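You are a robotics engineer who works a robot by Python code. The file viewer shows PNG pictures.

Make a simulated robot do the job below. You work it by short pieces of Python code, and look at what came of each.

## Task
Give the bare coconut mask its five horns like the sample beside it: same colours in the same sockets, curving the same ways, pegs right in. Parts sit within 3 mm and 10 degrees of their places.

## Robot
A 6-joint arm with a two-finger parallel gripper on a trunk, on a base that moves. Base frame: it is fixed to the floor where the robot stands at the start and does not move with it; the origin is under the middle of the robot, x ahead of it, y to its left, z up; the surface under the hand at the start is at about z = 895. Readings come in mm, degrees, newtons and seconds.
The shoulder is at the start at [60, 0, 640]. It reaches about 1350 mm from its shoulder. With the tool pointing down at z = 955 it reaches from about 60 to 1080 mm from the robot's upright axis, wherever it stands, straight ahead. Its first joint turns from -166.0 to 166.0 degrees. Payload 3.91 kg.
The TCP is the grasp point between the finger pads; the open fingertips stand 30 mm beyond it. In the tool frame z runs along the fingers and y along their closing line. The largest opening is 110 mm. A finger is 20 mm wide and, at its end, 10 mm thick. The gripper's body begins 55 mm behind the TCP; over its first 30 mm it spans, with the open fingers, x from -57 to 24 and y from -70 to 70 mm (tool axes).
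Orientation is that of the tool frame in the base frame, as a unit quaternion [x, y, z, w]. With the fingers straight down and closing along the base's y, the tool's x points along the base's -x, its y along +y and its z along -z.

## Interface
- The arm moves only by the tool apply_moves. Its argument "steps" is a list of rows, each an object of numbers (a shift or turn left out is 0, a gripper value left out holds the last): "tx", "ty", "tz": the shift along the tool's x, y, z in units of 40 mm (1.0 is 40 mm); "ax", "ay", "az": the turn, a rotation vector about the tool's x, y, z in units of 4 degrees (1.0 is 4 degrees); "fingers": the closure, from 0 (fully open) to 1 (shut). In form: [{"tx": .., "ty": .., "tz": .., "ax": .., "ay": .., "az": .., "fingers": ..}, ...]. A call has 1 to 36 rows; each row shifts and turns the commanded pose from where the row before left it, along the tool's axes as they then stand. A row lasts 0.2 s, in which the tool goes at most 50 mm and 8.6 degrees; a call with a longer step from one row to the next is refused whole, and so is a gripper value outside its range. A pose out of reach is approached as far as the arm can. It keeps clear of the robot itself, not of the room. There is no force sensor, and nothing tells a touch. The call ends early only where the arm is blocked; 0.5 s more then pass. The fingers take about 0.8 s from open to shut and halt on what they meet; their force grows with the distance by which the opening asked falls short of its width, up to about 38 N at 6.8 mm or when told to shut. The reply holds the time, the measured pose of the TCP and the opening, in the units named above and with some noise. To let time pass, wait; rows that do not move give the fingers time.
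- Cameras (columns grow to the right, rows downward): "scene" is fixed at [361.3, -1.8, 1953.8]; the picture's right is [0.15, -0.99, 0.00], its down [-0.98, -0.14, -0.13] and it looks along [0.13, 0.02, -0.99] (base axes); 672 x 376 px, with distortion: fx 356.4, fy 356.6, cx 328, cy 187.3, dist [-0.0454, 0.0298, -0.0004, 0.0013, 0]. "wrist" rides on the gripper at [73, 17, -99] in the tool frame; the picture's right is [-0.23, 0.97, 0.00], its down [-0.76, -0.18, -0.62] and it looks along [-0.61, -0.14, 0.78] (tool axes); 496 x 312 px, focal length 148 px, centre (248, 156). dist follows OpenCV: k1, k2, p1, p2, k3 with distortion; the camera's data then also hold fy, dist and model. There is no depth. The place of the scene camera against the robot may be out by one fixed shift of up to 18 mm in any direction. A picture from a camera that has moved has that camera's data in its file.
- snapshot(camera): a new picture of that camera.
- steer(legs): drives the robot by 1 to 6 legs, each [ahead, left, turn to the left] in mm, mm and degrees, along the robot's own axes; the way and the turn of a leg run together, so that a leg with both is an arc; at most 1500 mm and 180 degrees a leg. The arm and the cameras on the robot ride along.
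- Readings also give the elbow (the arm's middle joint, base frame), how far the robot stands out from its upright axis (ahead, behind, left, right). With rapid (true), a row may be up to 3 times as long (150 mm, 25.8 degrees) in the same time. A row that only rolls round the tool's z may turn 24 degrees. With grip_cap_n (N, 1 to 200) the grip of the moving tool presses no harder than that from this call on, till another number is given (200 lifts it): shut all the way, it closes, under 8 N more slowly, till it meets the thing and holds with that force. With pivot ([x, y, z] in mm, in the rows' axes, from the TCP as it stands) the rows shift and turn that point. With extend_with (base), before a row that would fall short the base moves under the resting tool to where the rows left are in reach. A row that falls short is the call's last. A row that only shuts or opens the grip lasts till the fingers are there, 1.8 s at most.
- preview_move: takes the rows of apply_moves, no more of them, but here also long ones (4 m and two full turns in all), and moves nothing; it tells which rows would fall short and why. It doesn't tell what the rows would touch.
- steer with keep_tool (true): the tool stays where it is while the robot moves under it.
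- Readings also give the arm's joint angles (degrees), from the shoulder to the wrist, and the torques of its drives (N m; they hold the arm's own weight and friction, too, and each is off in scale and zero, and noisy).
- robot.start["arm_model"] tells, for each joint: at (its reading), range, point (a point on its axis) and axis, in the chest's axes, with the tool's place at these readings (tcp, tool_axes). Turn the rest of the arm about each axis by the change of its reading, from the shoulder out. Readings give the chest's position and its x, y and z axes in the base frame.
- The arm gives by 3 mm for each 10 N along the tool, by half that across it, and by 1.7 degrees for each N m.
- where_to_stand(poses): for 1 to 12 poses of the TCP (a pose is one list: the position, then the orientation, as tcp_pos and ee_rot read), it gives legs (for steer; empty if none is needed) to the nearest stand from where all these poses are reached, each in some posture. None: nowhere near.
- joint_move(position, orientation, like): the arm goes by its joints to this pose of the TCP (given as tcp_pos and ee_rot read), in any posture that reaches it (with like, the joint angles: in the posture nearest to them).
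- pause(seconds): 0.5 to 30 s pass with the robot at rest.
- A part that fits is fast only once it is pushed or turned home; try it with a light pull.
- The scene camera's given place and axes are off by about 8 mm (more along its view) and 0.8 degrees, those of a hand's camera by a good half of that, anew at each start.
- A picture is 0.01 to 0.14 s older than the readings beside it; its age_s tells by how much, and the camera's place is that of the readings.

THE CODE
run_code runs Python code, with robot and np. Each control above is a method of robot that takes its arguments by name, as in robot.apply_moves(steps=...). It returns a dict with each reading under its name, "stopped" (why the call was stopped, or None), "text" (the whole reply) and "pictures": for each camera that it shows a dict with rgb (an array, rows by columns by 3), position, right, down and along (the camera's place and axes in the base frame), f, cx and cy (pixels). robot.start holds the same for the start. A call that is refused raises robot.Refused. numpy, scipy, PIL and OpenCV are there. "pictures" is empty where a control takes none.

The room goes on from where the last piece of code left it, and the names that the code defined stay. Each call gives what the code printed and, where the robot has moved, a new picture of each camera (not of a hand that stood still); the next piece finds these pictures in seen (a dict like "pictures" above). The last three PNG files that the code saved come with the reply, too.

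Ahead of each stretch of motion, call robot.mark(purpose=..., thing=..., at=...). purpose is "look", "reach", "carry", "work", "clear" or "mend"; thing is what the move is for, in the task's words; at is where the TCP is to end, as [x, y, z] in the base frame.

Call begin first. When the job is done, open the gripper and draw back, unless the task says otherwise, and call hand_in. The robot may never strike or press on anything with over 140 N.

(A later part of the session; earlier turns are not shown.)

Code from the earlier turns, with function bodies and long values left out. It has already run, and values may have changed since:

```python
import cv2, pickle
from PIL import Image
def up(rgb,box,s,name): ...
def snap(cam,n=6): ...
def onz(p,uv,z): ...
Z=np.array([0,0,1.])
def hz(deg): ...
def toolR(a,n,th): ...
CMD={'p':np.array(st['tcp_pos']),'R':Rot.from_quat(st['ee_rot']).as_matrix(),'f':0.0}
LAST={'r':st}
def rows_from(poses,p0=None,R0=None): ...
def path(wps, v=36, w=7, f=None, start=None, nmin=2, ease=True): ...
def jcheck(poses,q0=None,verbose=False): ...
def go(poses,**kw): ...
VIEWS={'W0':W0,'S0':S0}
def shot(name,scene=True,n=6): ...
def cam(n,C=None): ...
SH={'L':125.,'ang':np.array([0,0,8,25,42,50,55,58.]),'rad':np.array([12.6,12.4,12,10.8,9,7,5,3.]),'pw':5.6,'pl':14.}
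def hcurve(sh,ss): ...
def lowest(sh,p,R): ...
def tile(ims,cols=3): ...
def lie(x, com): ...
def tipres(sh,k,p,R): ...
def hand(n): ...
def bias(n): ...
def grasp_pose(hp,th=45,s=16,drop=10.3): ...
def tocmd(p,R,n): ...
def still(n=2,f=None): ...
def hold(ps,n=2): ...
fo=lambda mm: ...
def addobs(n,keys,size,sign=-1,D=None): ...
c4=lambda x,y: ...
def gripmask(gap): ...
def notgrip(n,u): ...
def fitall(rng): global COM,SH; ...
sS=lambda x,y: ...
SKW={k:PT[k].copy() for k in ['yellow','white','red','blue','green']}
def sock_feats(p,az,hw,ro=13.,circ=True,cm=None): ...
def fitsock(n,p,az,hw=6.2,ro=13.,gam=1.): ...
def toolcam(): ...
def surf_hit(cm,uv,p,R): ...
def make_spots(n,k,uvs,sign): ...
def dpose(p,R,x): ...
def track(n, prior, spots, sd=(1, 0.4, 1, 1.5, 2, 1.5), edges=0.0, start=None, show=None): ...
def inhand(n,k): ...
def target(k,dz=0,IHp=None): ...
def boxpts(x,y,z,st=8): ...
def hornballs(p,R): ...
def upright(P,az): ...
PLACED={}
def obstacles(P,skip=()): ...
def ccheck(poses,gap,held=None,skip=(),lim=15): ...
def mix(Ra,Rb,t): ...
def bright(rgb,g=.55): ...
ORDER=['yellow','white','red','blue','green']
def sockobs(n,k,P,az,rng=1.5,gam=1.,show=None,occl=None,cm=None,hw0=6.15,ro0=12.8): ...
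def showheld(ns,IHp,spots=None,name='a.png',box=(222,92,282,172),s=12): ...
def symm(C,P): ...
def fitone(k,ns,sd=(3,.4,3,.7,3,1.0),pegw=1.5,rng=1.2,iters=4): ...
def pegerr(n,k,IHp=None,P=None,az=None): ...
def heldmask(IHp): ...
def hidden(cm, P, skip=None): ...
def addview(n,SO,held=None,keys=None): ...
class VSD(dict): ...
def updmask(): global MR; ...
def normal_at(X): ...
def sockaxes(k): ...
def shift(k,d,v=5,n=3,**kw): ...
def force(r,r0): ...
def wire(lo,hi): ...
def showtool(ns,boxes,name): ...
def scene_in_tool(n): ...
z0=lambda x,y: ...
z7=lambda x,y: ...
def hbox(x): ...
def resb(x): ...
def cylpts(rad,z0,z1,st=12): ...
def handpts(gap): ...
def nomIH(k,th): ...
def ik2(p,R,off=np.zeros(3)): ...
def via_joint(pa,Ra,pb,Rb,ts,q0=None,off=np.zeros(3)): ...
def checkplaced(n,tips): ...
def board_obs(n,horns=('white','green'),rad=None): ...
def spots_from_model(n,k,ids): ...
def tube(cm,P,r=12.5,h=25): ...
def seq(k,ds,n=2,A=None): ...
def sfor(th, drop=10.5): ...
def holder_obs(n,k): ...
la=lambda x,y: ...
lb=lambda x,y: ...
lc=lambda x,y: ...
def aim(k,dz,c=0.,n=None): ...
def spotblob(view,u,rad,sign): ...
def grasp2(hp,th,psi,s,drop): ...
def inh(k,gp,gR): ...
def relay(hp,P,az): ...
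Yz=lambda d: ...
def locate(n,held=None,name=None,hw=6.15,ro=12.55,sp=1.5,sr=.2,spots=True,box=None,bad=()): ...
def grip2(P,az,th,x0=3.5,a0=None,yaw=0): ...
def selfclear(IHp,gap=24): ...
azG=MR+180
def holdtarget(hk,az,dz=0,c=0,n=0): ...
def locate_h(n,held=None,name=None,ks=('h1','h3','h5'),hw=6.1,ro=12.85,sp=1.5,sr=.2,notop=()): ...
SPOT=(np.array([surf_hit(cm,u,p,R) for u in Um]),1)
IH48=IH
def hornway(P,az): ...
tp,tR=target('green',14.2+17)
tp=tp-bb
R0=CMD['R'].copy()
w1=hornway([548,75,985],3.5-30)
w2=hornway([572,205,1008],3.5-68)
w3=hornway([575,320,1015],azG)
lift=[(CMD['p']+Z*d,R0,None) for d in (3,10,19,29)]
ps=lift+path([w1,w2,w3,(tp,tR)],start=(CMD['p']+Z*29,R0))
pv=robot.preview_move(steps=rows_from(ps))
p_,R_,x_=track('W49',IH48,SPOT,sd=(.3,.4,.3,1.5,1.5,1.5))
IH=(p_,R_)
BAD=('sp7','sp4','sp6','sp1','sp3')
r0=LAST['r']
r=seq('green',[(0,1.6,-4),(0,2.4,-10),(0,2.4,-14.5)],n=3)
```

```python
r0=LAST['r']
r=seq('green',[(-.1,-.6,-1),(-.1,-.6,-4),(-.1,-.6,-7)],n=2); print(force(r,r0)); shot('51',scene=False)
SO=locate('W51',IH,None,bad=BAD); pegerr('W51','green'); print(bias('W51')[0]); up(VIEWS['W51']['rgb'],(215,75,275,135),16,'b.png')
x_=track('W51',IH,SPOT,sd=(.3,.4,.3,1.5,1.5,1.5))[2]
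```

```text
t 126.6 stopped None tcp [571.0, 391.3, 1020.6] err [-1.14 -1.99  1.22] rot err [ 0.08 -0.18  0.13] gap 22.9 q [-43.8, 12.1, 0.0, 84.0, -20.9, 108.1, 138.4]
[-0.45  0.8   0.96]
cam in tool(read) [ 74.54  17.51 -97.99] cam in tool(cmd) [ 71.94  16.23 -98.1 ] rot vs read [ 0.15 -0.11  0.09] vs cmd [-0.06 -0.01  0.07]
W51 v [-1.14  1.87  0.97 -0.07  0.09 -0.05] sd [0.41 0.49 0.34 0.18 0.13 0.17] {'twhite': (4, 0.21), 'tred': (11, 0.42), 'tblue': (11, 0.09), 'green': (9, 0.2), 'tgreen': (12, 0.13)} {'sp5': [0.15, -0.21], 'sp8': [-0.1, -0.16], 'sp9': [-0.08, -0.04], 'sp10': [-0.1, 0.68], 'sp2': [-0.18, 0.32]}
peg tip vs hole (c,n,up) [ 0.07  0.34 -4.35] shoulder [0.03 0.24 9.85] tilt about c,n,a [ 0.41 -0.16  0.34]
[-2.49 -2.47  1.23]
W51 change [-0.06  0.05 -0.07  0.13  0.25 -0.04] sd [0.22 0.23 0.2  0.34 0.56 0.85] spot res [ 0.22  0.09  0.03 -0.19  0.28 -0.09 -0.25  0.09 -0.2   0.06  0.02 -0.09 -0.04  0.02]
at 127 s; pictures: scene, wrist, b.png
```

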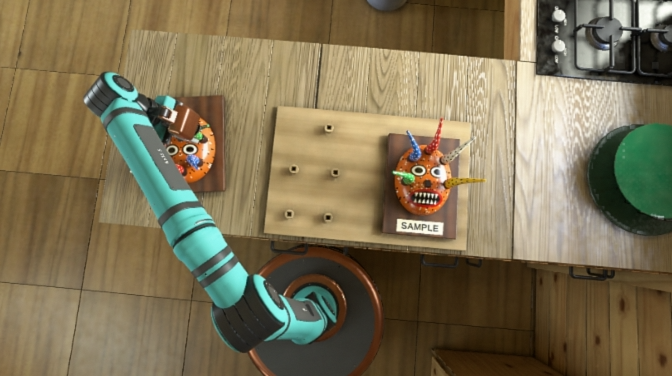

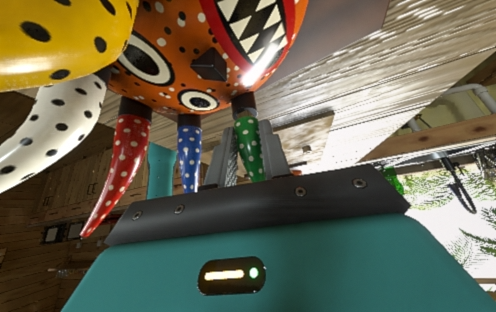

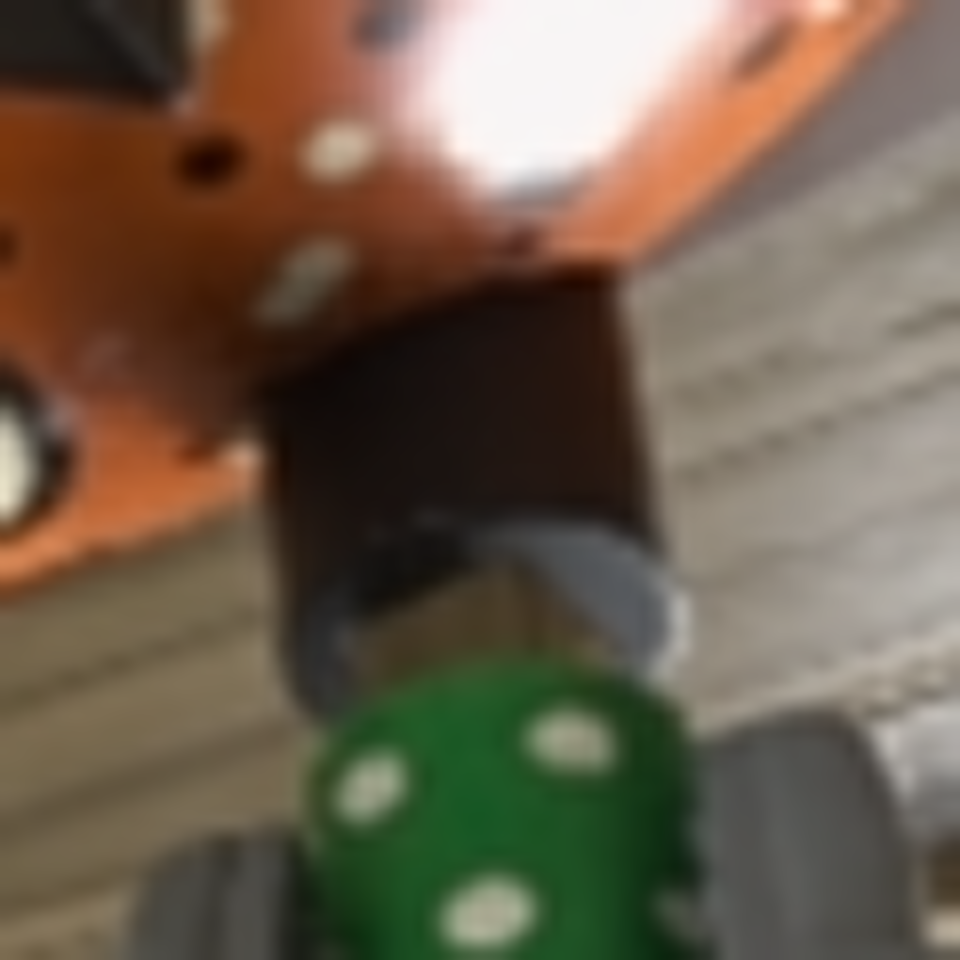

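```python
r0=LAST['r']
robot.mark(purpose='work',thing='green horn',at=[float(v) for v in CMD['p']-Z*10])
r=seq('green',[(0,-.1,-4),(0,-.2,-8),(0,-.2,-11.5),(0,-.2,-14)],n=2); print(force(r,r0)); shot('52',scene=False)
SO=locate('W52',IH,None,bad=BAD); p_,R_,x_=track('W52',IH,SPOT,sd=(.3,.4,.5,1.5,1.5,1.5)); pegerr('W52','green',(p_,R_)); print(bias('W52')[0]); up(bright(VIEWS['W52']['rgb'],.7),(100,70,290,190),7,'b.png')
```

```text
t 127.8 stopped None tcp [571.1, 390.9, 1011.5] err [-0.84 -2.35  6.12] rot err [-0.25 -0.18  0.05] gap 22.9 q [-43.8, 12.3, 0.0, 84.9, -20.9, 107.3, 138.8]
[-0.55 -1.51 10.71]
cam in tool(read) [ 73.47  17.07 -97.86] cam in tool(cmd) [  68.55   16.27 -101.53] rot vs read [ 0.09 -0.01  0.06] vs cmd [-0.12 -0.24  0.12]
W52 v [-1.39  0.8   0.41 -0.    0.04 -0.03] sd [0.39 0.47 0.34 0.18 0.12 0.18] {'twhite': (5, 0.3), 'tyellow': (2, 0.63), 'tred': (12, 0.39), 'tblue': (12, 0.18), 'tgreen': (7, 0.05)} {'sp5': [0.11, -0.21], 'sp8': [-0.04, -0.12], 'sp9': [0.07, -0.01], 'sp10': [-0.12, 0.48], 'sp2': [-0.1, 0.5]}
W52 change [-0.04 -0.01 -0.09  0.1   0.33 -0.16] sd [0.22 0.23 0.24 0.35 0.63 0.85] spot res [ 0.19  0.12 -0.   -0.18  0.29 -0.06 -0.29  0.07 -0.2   0.07  0.03 -0.1  -0.02  0.  ]
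peg tip vs hole (c,n,up) [  0.33   0.11 -14.27] shoulder [ 0.33 -0.03 -0.07] tilt about c,n,a [ 0.56 -0.    0.13]
[-2.51 -2.72  5.37]
at 128 s; pictures: scene, wrist, b.png
```

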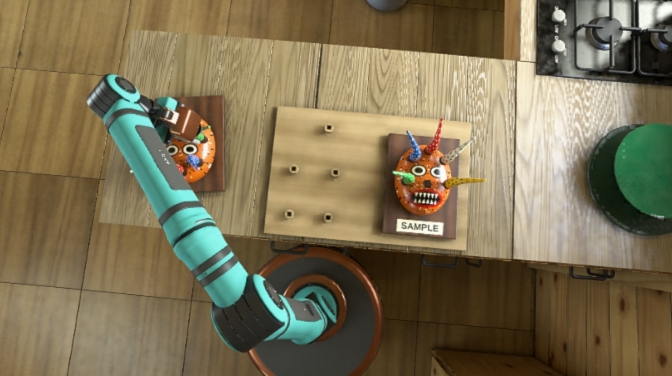

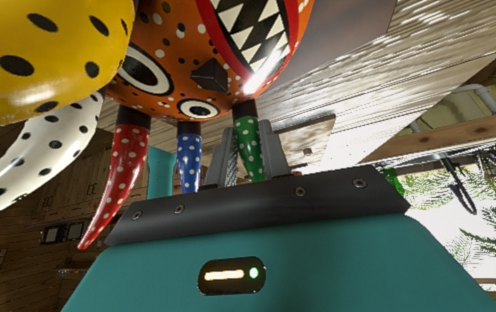

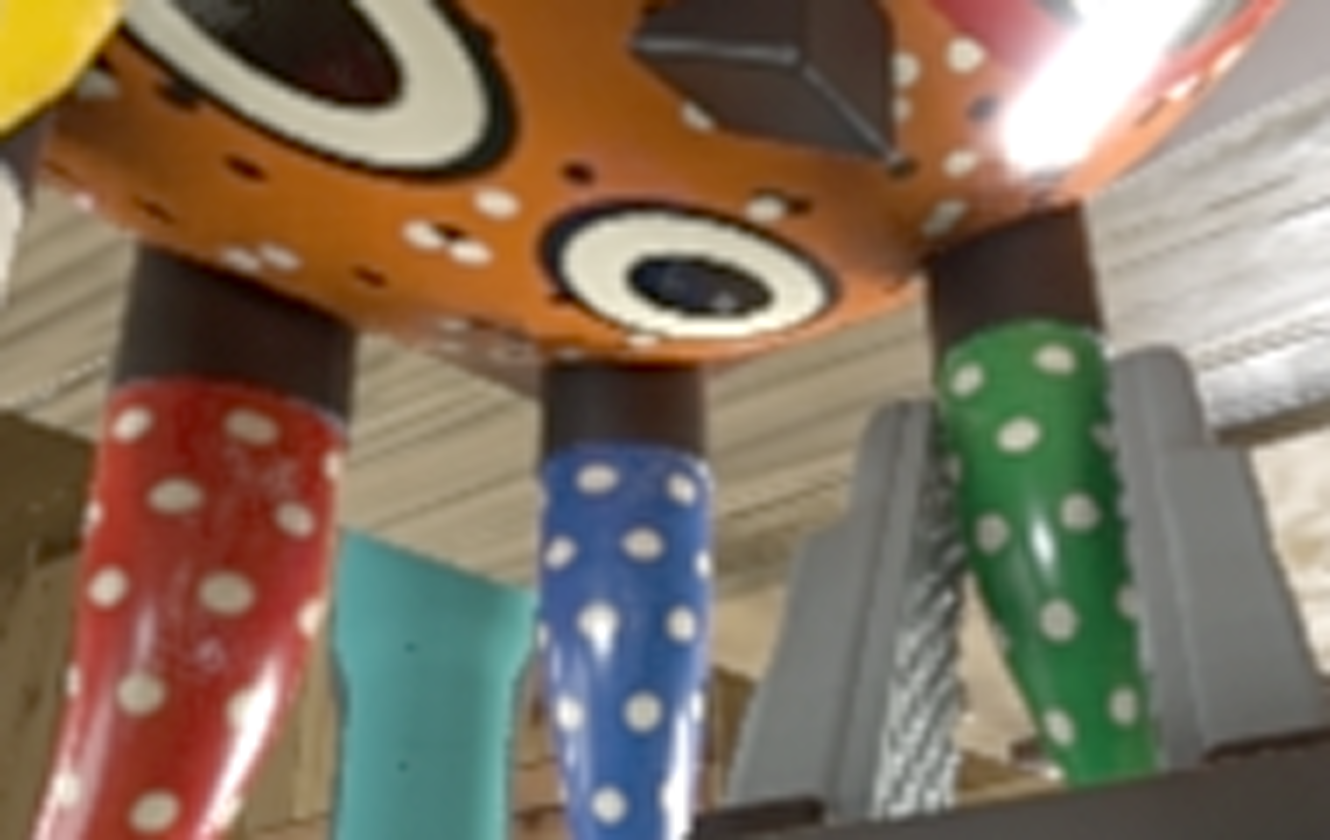

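```python
PLACED['green']=upright(SKW['green'],azG)
R0=CMD['R'].copy(); p0=CMD['p']+Z*4.5; bb=np.array([-2.5,-2.7,1.2])
azh=np.degrees(np.arctan2(R0[1,0],R0[0,0])); print(azh)
p1=p0-R0[:,2]*42+Z*8; R1=toolR(Z,hz(azh),61)
p2=np.array([578,405,1125.]); R2=toolR(Z,hz(azh),74)
p3=np.array([572,300,1145.]); R3=toolR(Z,hz(azh+5),85)
p4=np.array([550,90,1125.]); R4=toolR(Z,hz(azh+10),88)
ps=path([(p1,R1),(p2,R2),(p3,R3),(p4,R4)],start=(p0,R0),v=40)
ps=[(p,R,fo(42) if i<6 else 0.0) for i,(p,R,_) in enumerate(ps)]
print(len(ps)); print(np.array([p for p,_,_ in ps]).round()); Q=jcheck(ps)
ccheck([(p0+bb,R0)]+[(p+bb,R) for p,R,_ in ps[:6]],42,lim=45); ccheck([(p+bb,R) for p,R,_ in ps[5:]],110,lim=60)
pv=robot.preview_move(steps=rows_from([(p0,R0,None)]+ps)); print(pv['text'][:200])
```

```text
83.13223171064143
13
[[ 573.  405. 1025.]
 [ 575.  415. 1061.]
 [ 577.  412. 1099.]
 [ 578.  404. 1126.]
 [ 577.  375. 1137.]
 [ 574.  337. 1143.]
 [ 572.  298. 1145.]
 [ 569.  260. 1145.]
 [ 565.  222. 1144.]
 [ 561.  184. 1142.]
 [ 557.  146. 1137.]
 [ 552.  108. 1130.]
 [ 550.   90. 1125.]]
jmin [-44.  -9.   0.  72. -20.  96.  98.] jmax [-11.  13.   0.  93.  -2. 111. 139.] maxstep [4. 3. 0. 5. 4. 4. 5.] ok True
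close: {('body', 'p_white'): (36.1, 0), ('body', 'p_green'): (37.6, 0), ('hous', 'p_green'): (26.2, 0), ('cam', 'p_yellow'): (31.8, 0), ('fing', 's_blue'): (23.5, 0), ('fing', 's_green'): (8.6, 0), ('fing', 'mask'): (12.3, 0), ('fing', 'nose'): (22.2, 1), ('fing', 'p_blue'): (16.5, 0), ('fing', 'p_green'): (8.3, 0)}
close: {('fing', 'p_blue'): (55.3, 0)}
every row is in reach
at 128 s; pictures: scene, wrist
```

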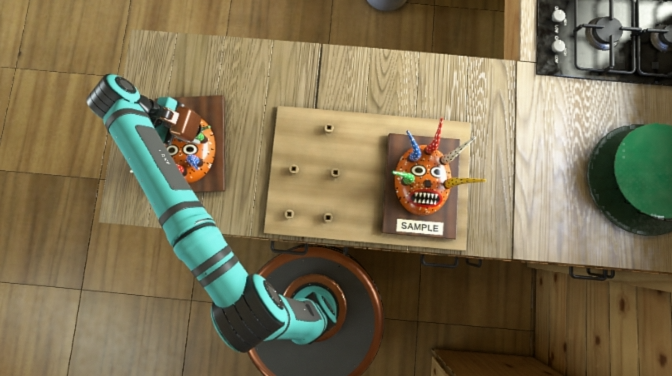

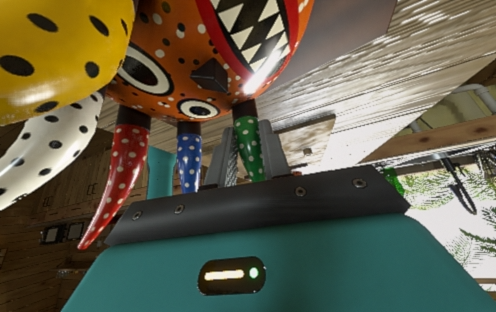

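```python
robot.mark(purpose='clear',thing='green horn',at=[float(v) for v in p4])
go([(p0,R0,None),(p0,R0,fo(42))])
go(hold(ps,2)); shot('53'); S=snap('scene',8); VIEWS['S53']=S
up(S['rgb'],(110,80,240,210),7,'a.png'); up(S['rgb'],(370,108,500,238),7,'b.png')
```

```text
t 128.7 stopped None tcp [570.8, 390.9, 1011.9] err [-1.14 -2.35  2.02] rot err [-0.2  -0.17 -0.21] gap 41.7 q [-43.8, 12.1, 0.0, 85.0, -20.9, 107.2, 138.9]
t 132.7 stopped None tcp [547.7, 87.4, 1125.7] err [-2.3 -2.6  0.7] rot err [ 0.06 -0.26  0.2 ] gap 109.8 q [-11.0, -9.0, 0.0, 93.3, -2.0, 95.5, 97.6]
cam in tool(read) [ 72.37  17.78 -99.44] cam in tool(cmd) [  69.86   14.63 -100.2 ] rot vs read [0.02 0.06 0.01] vs cmd [-0.25  0.11 -0.18]
at 133 s; pictures: scene, wrist, a.png, b.png
```

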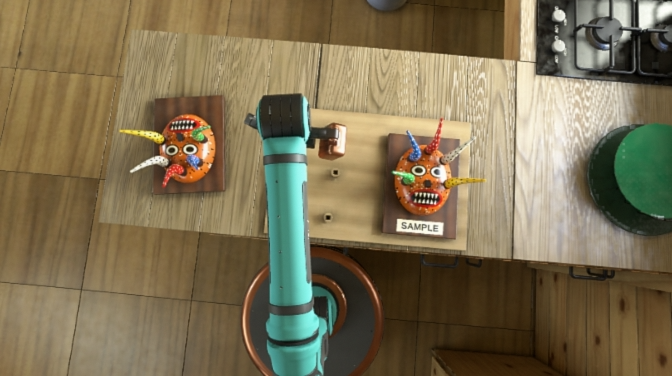

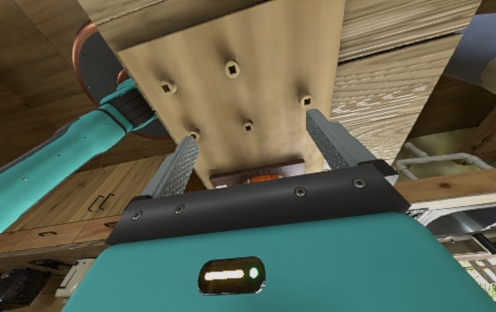

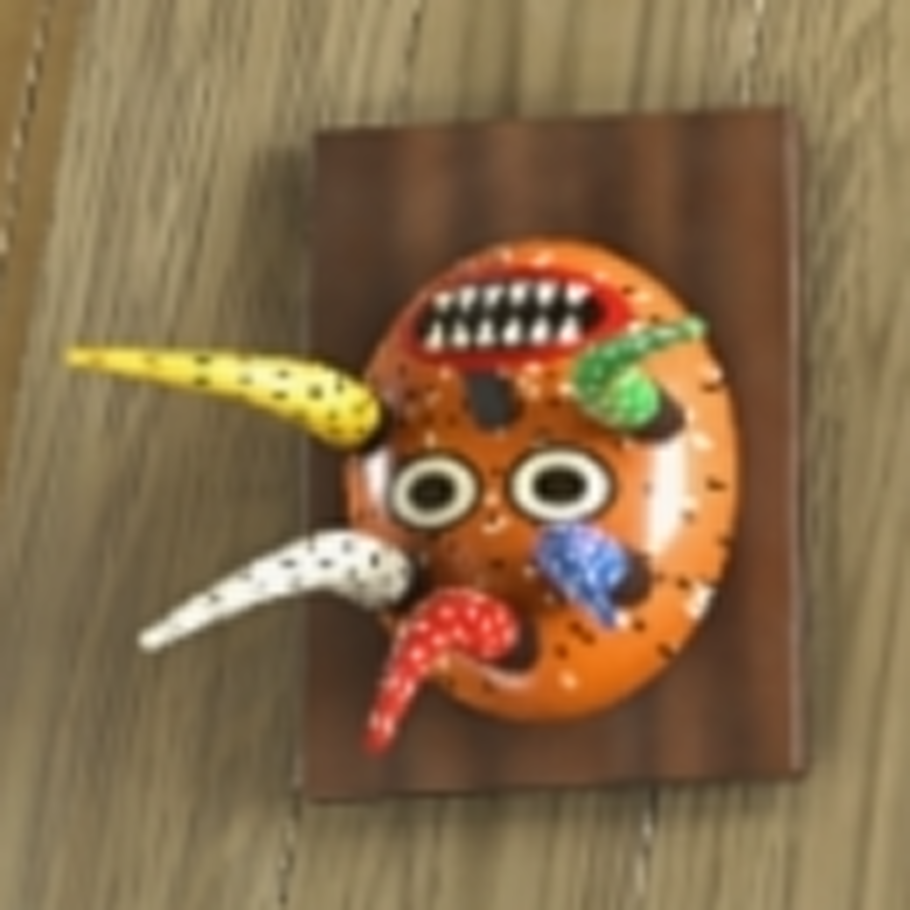

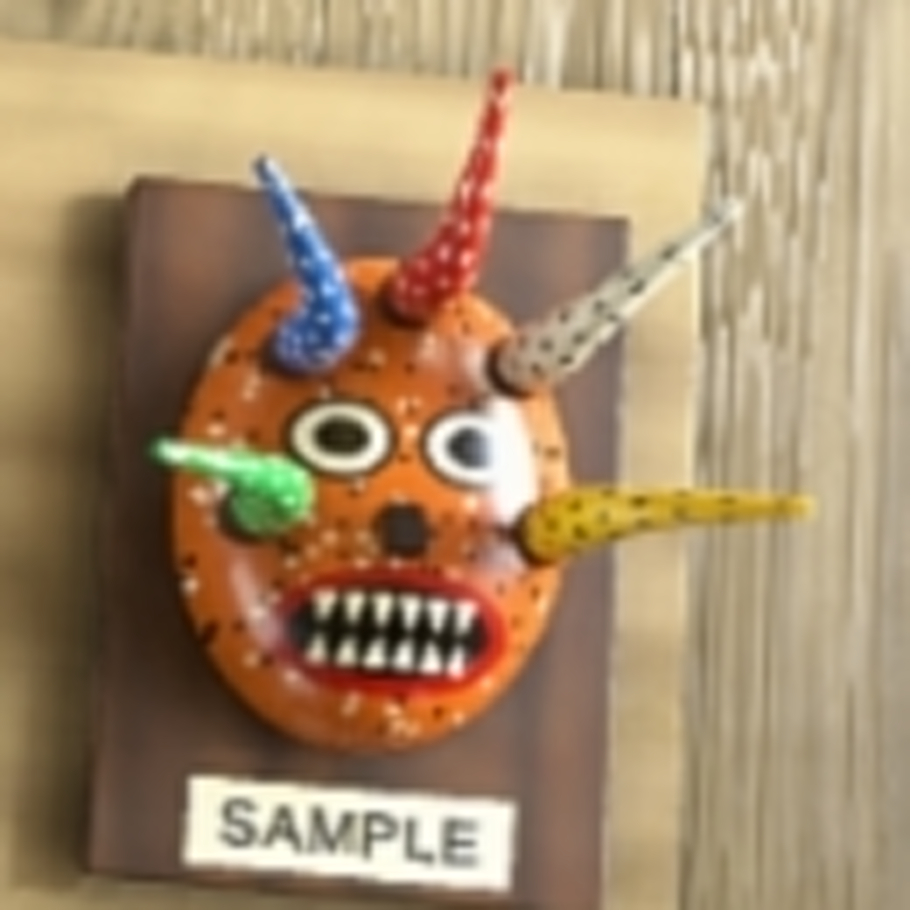

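```python
tipsM={'green':(698,327),'blue':(610,620),'red':(374,746),'white':(148,640),'yellow':(73,356)}
checkplaced('S53',{k:(110+u/7,80+v/7) for k,(u,v) in tipsM.items()})
tipsS={'green':(160,450),'blue':(263,164),'red':(502,77),'white':(730,209),'yellow':(805,507)}
cs=cam('S53'); zt=(PLACED['red'][1]@hcurve(SH,np.array([1.]))[0][0]+PLACED['red'][0])[2]
A=np.array([onz(cs,(110+tipsM[k][0]/7,80+tipsM[k][1]/7),zt)[:2] for k in ORDER])
eA=np.array([onz(cs,(110+u/7,80+v/7),968)[:2] for u,v in ((432,492),(559,486))])
for dz in (8,10,12):
    B=np.array([onz(cs,(370+tipsS[k][0]/7,108+tipsS[k][1]/7),zt+dz)[:2] for k in ORDER])
    eB=np.array([onz(cs,(370+u/7,108+v/7),968+dz)[:2] for u,v in ((476,445),(340,437))])
    X=np.r_[A,eA]; Y=np.r_[B,eB]; Xc=X-X.mean(0); Yc=Y-Y.mean(0); u,s,vt=np.linalg.svd(Yc.T@Xc); Rr=u@vt
    print(dz,'det',np.linalg.det(Rr).round(2),'residual mm (5 tips, 2 eyes)',np.linalg.norm(Yc@Rr-Xc,axis=1).round(1))
print([k for k in VIEWS if k[0]=='S'])
f0=robot.start['pictures']['scene']['rgb']
Image.fromarray(np.vstack([cv2.resize(np.ascontiguousarray(im[60:260,100:510]),None,fx=3,fy=3,interpolation=cv2.INTER_CUBIC) for im in (f0,S['rgb'])])).save('a.png')
```

```text
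green tip off (c,n) at nominal height [ 0.55 -0.97]
blue tip off (c,n) at nominal height [-1.29 -0.72]
red tip off (c,n) at nominal height [-0.32 -1.57]
white tip off (c,n) at nominal height [-1.48 -0.2 ]
yellow tip off (c,n) at nominal height [-1.55  0.17]
8 det 1.0 residual mm (5 tips, 2 eyes) [0.3 0.8 1.4 1.3 0.4 2.1 0.7]
10 det 1.0 residual mm (5 tips, 2 eyes) [0.2 0.8 1.6 1.1 0.7 2.1 0.6]
12 det 1.0 residual mm (5 tips, 2 eyes) [0.4 0.9 1.7 0.9 0.9 2.2 0.4]
['S0', 'S1', 'S2', 'S3', 'S4', 'S6', 'S7', 'S16', 'S17', 'S20', 'S24', 'S25', 'S28', 'S32', 'S33', 'S35', 'S37', 'S40', 'S41', 'S42', 'S43', 'S47', 'S49', 'S53']
at 133 s; pictures: a.png
```

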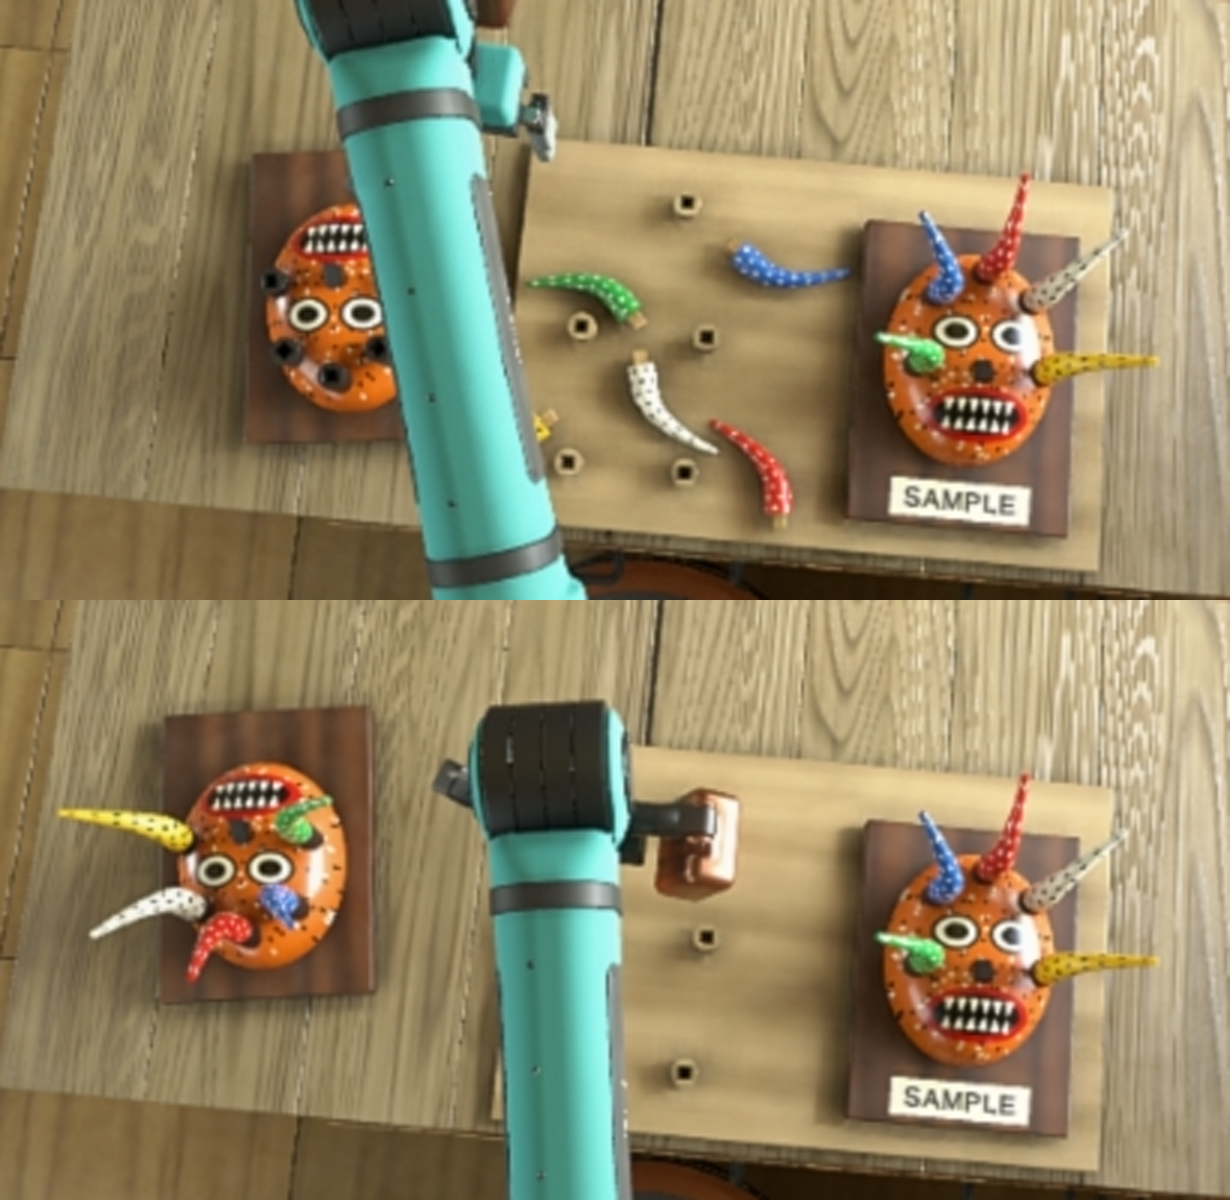

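Request:
hand_in()

```text
Handed in.
```

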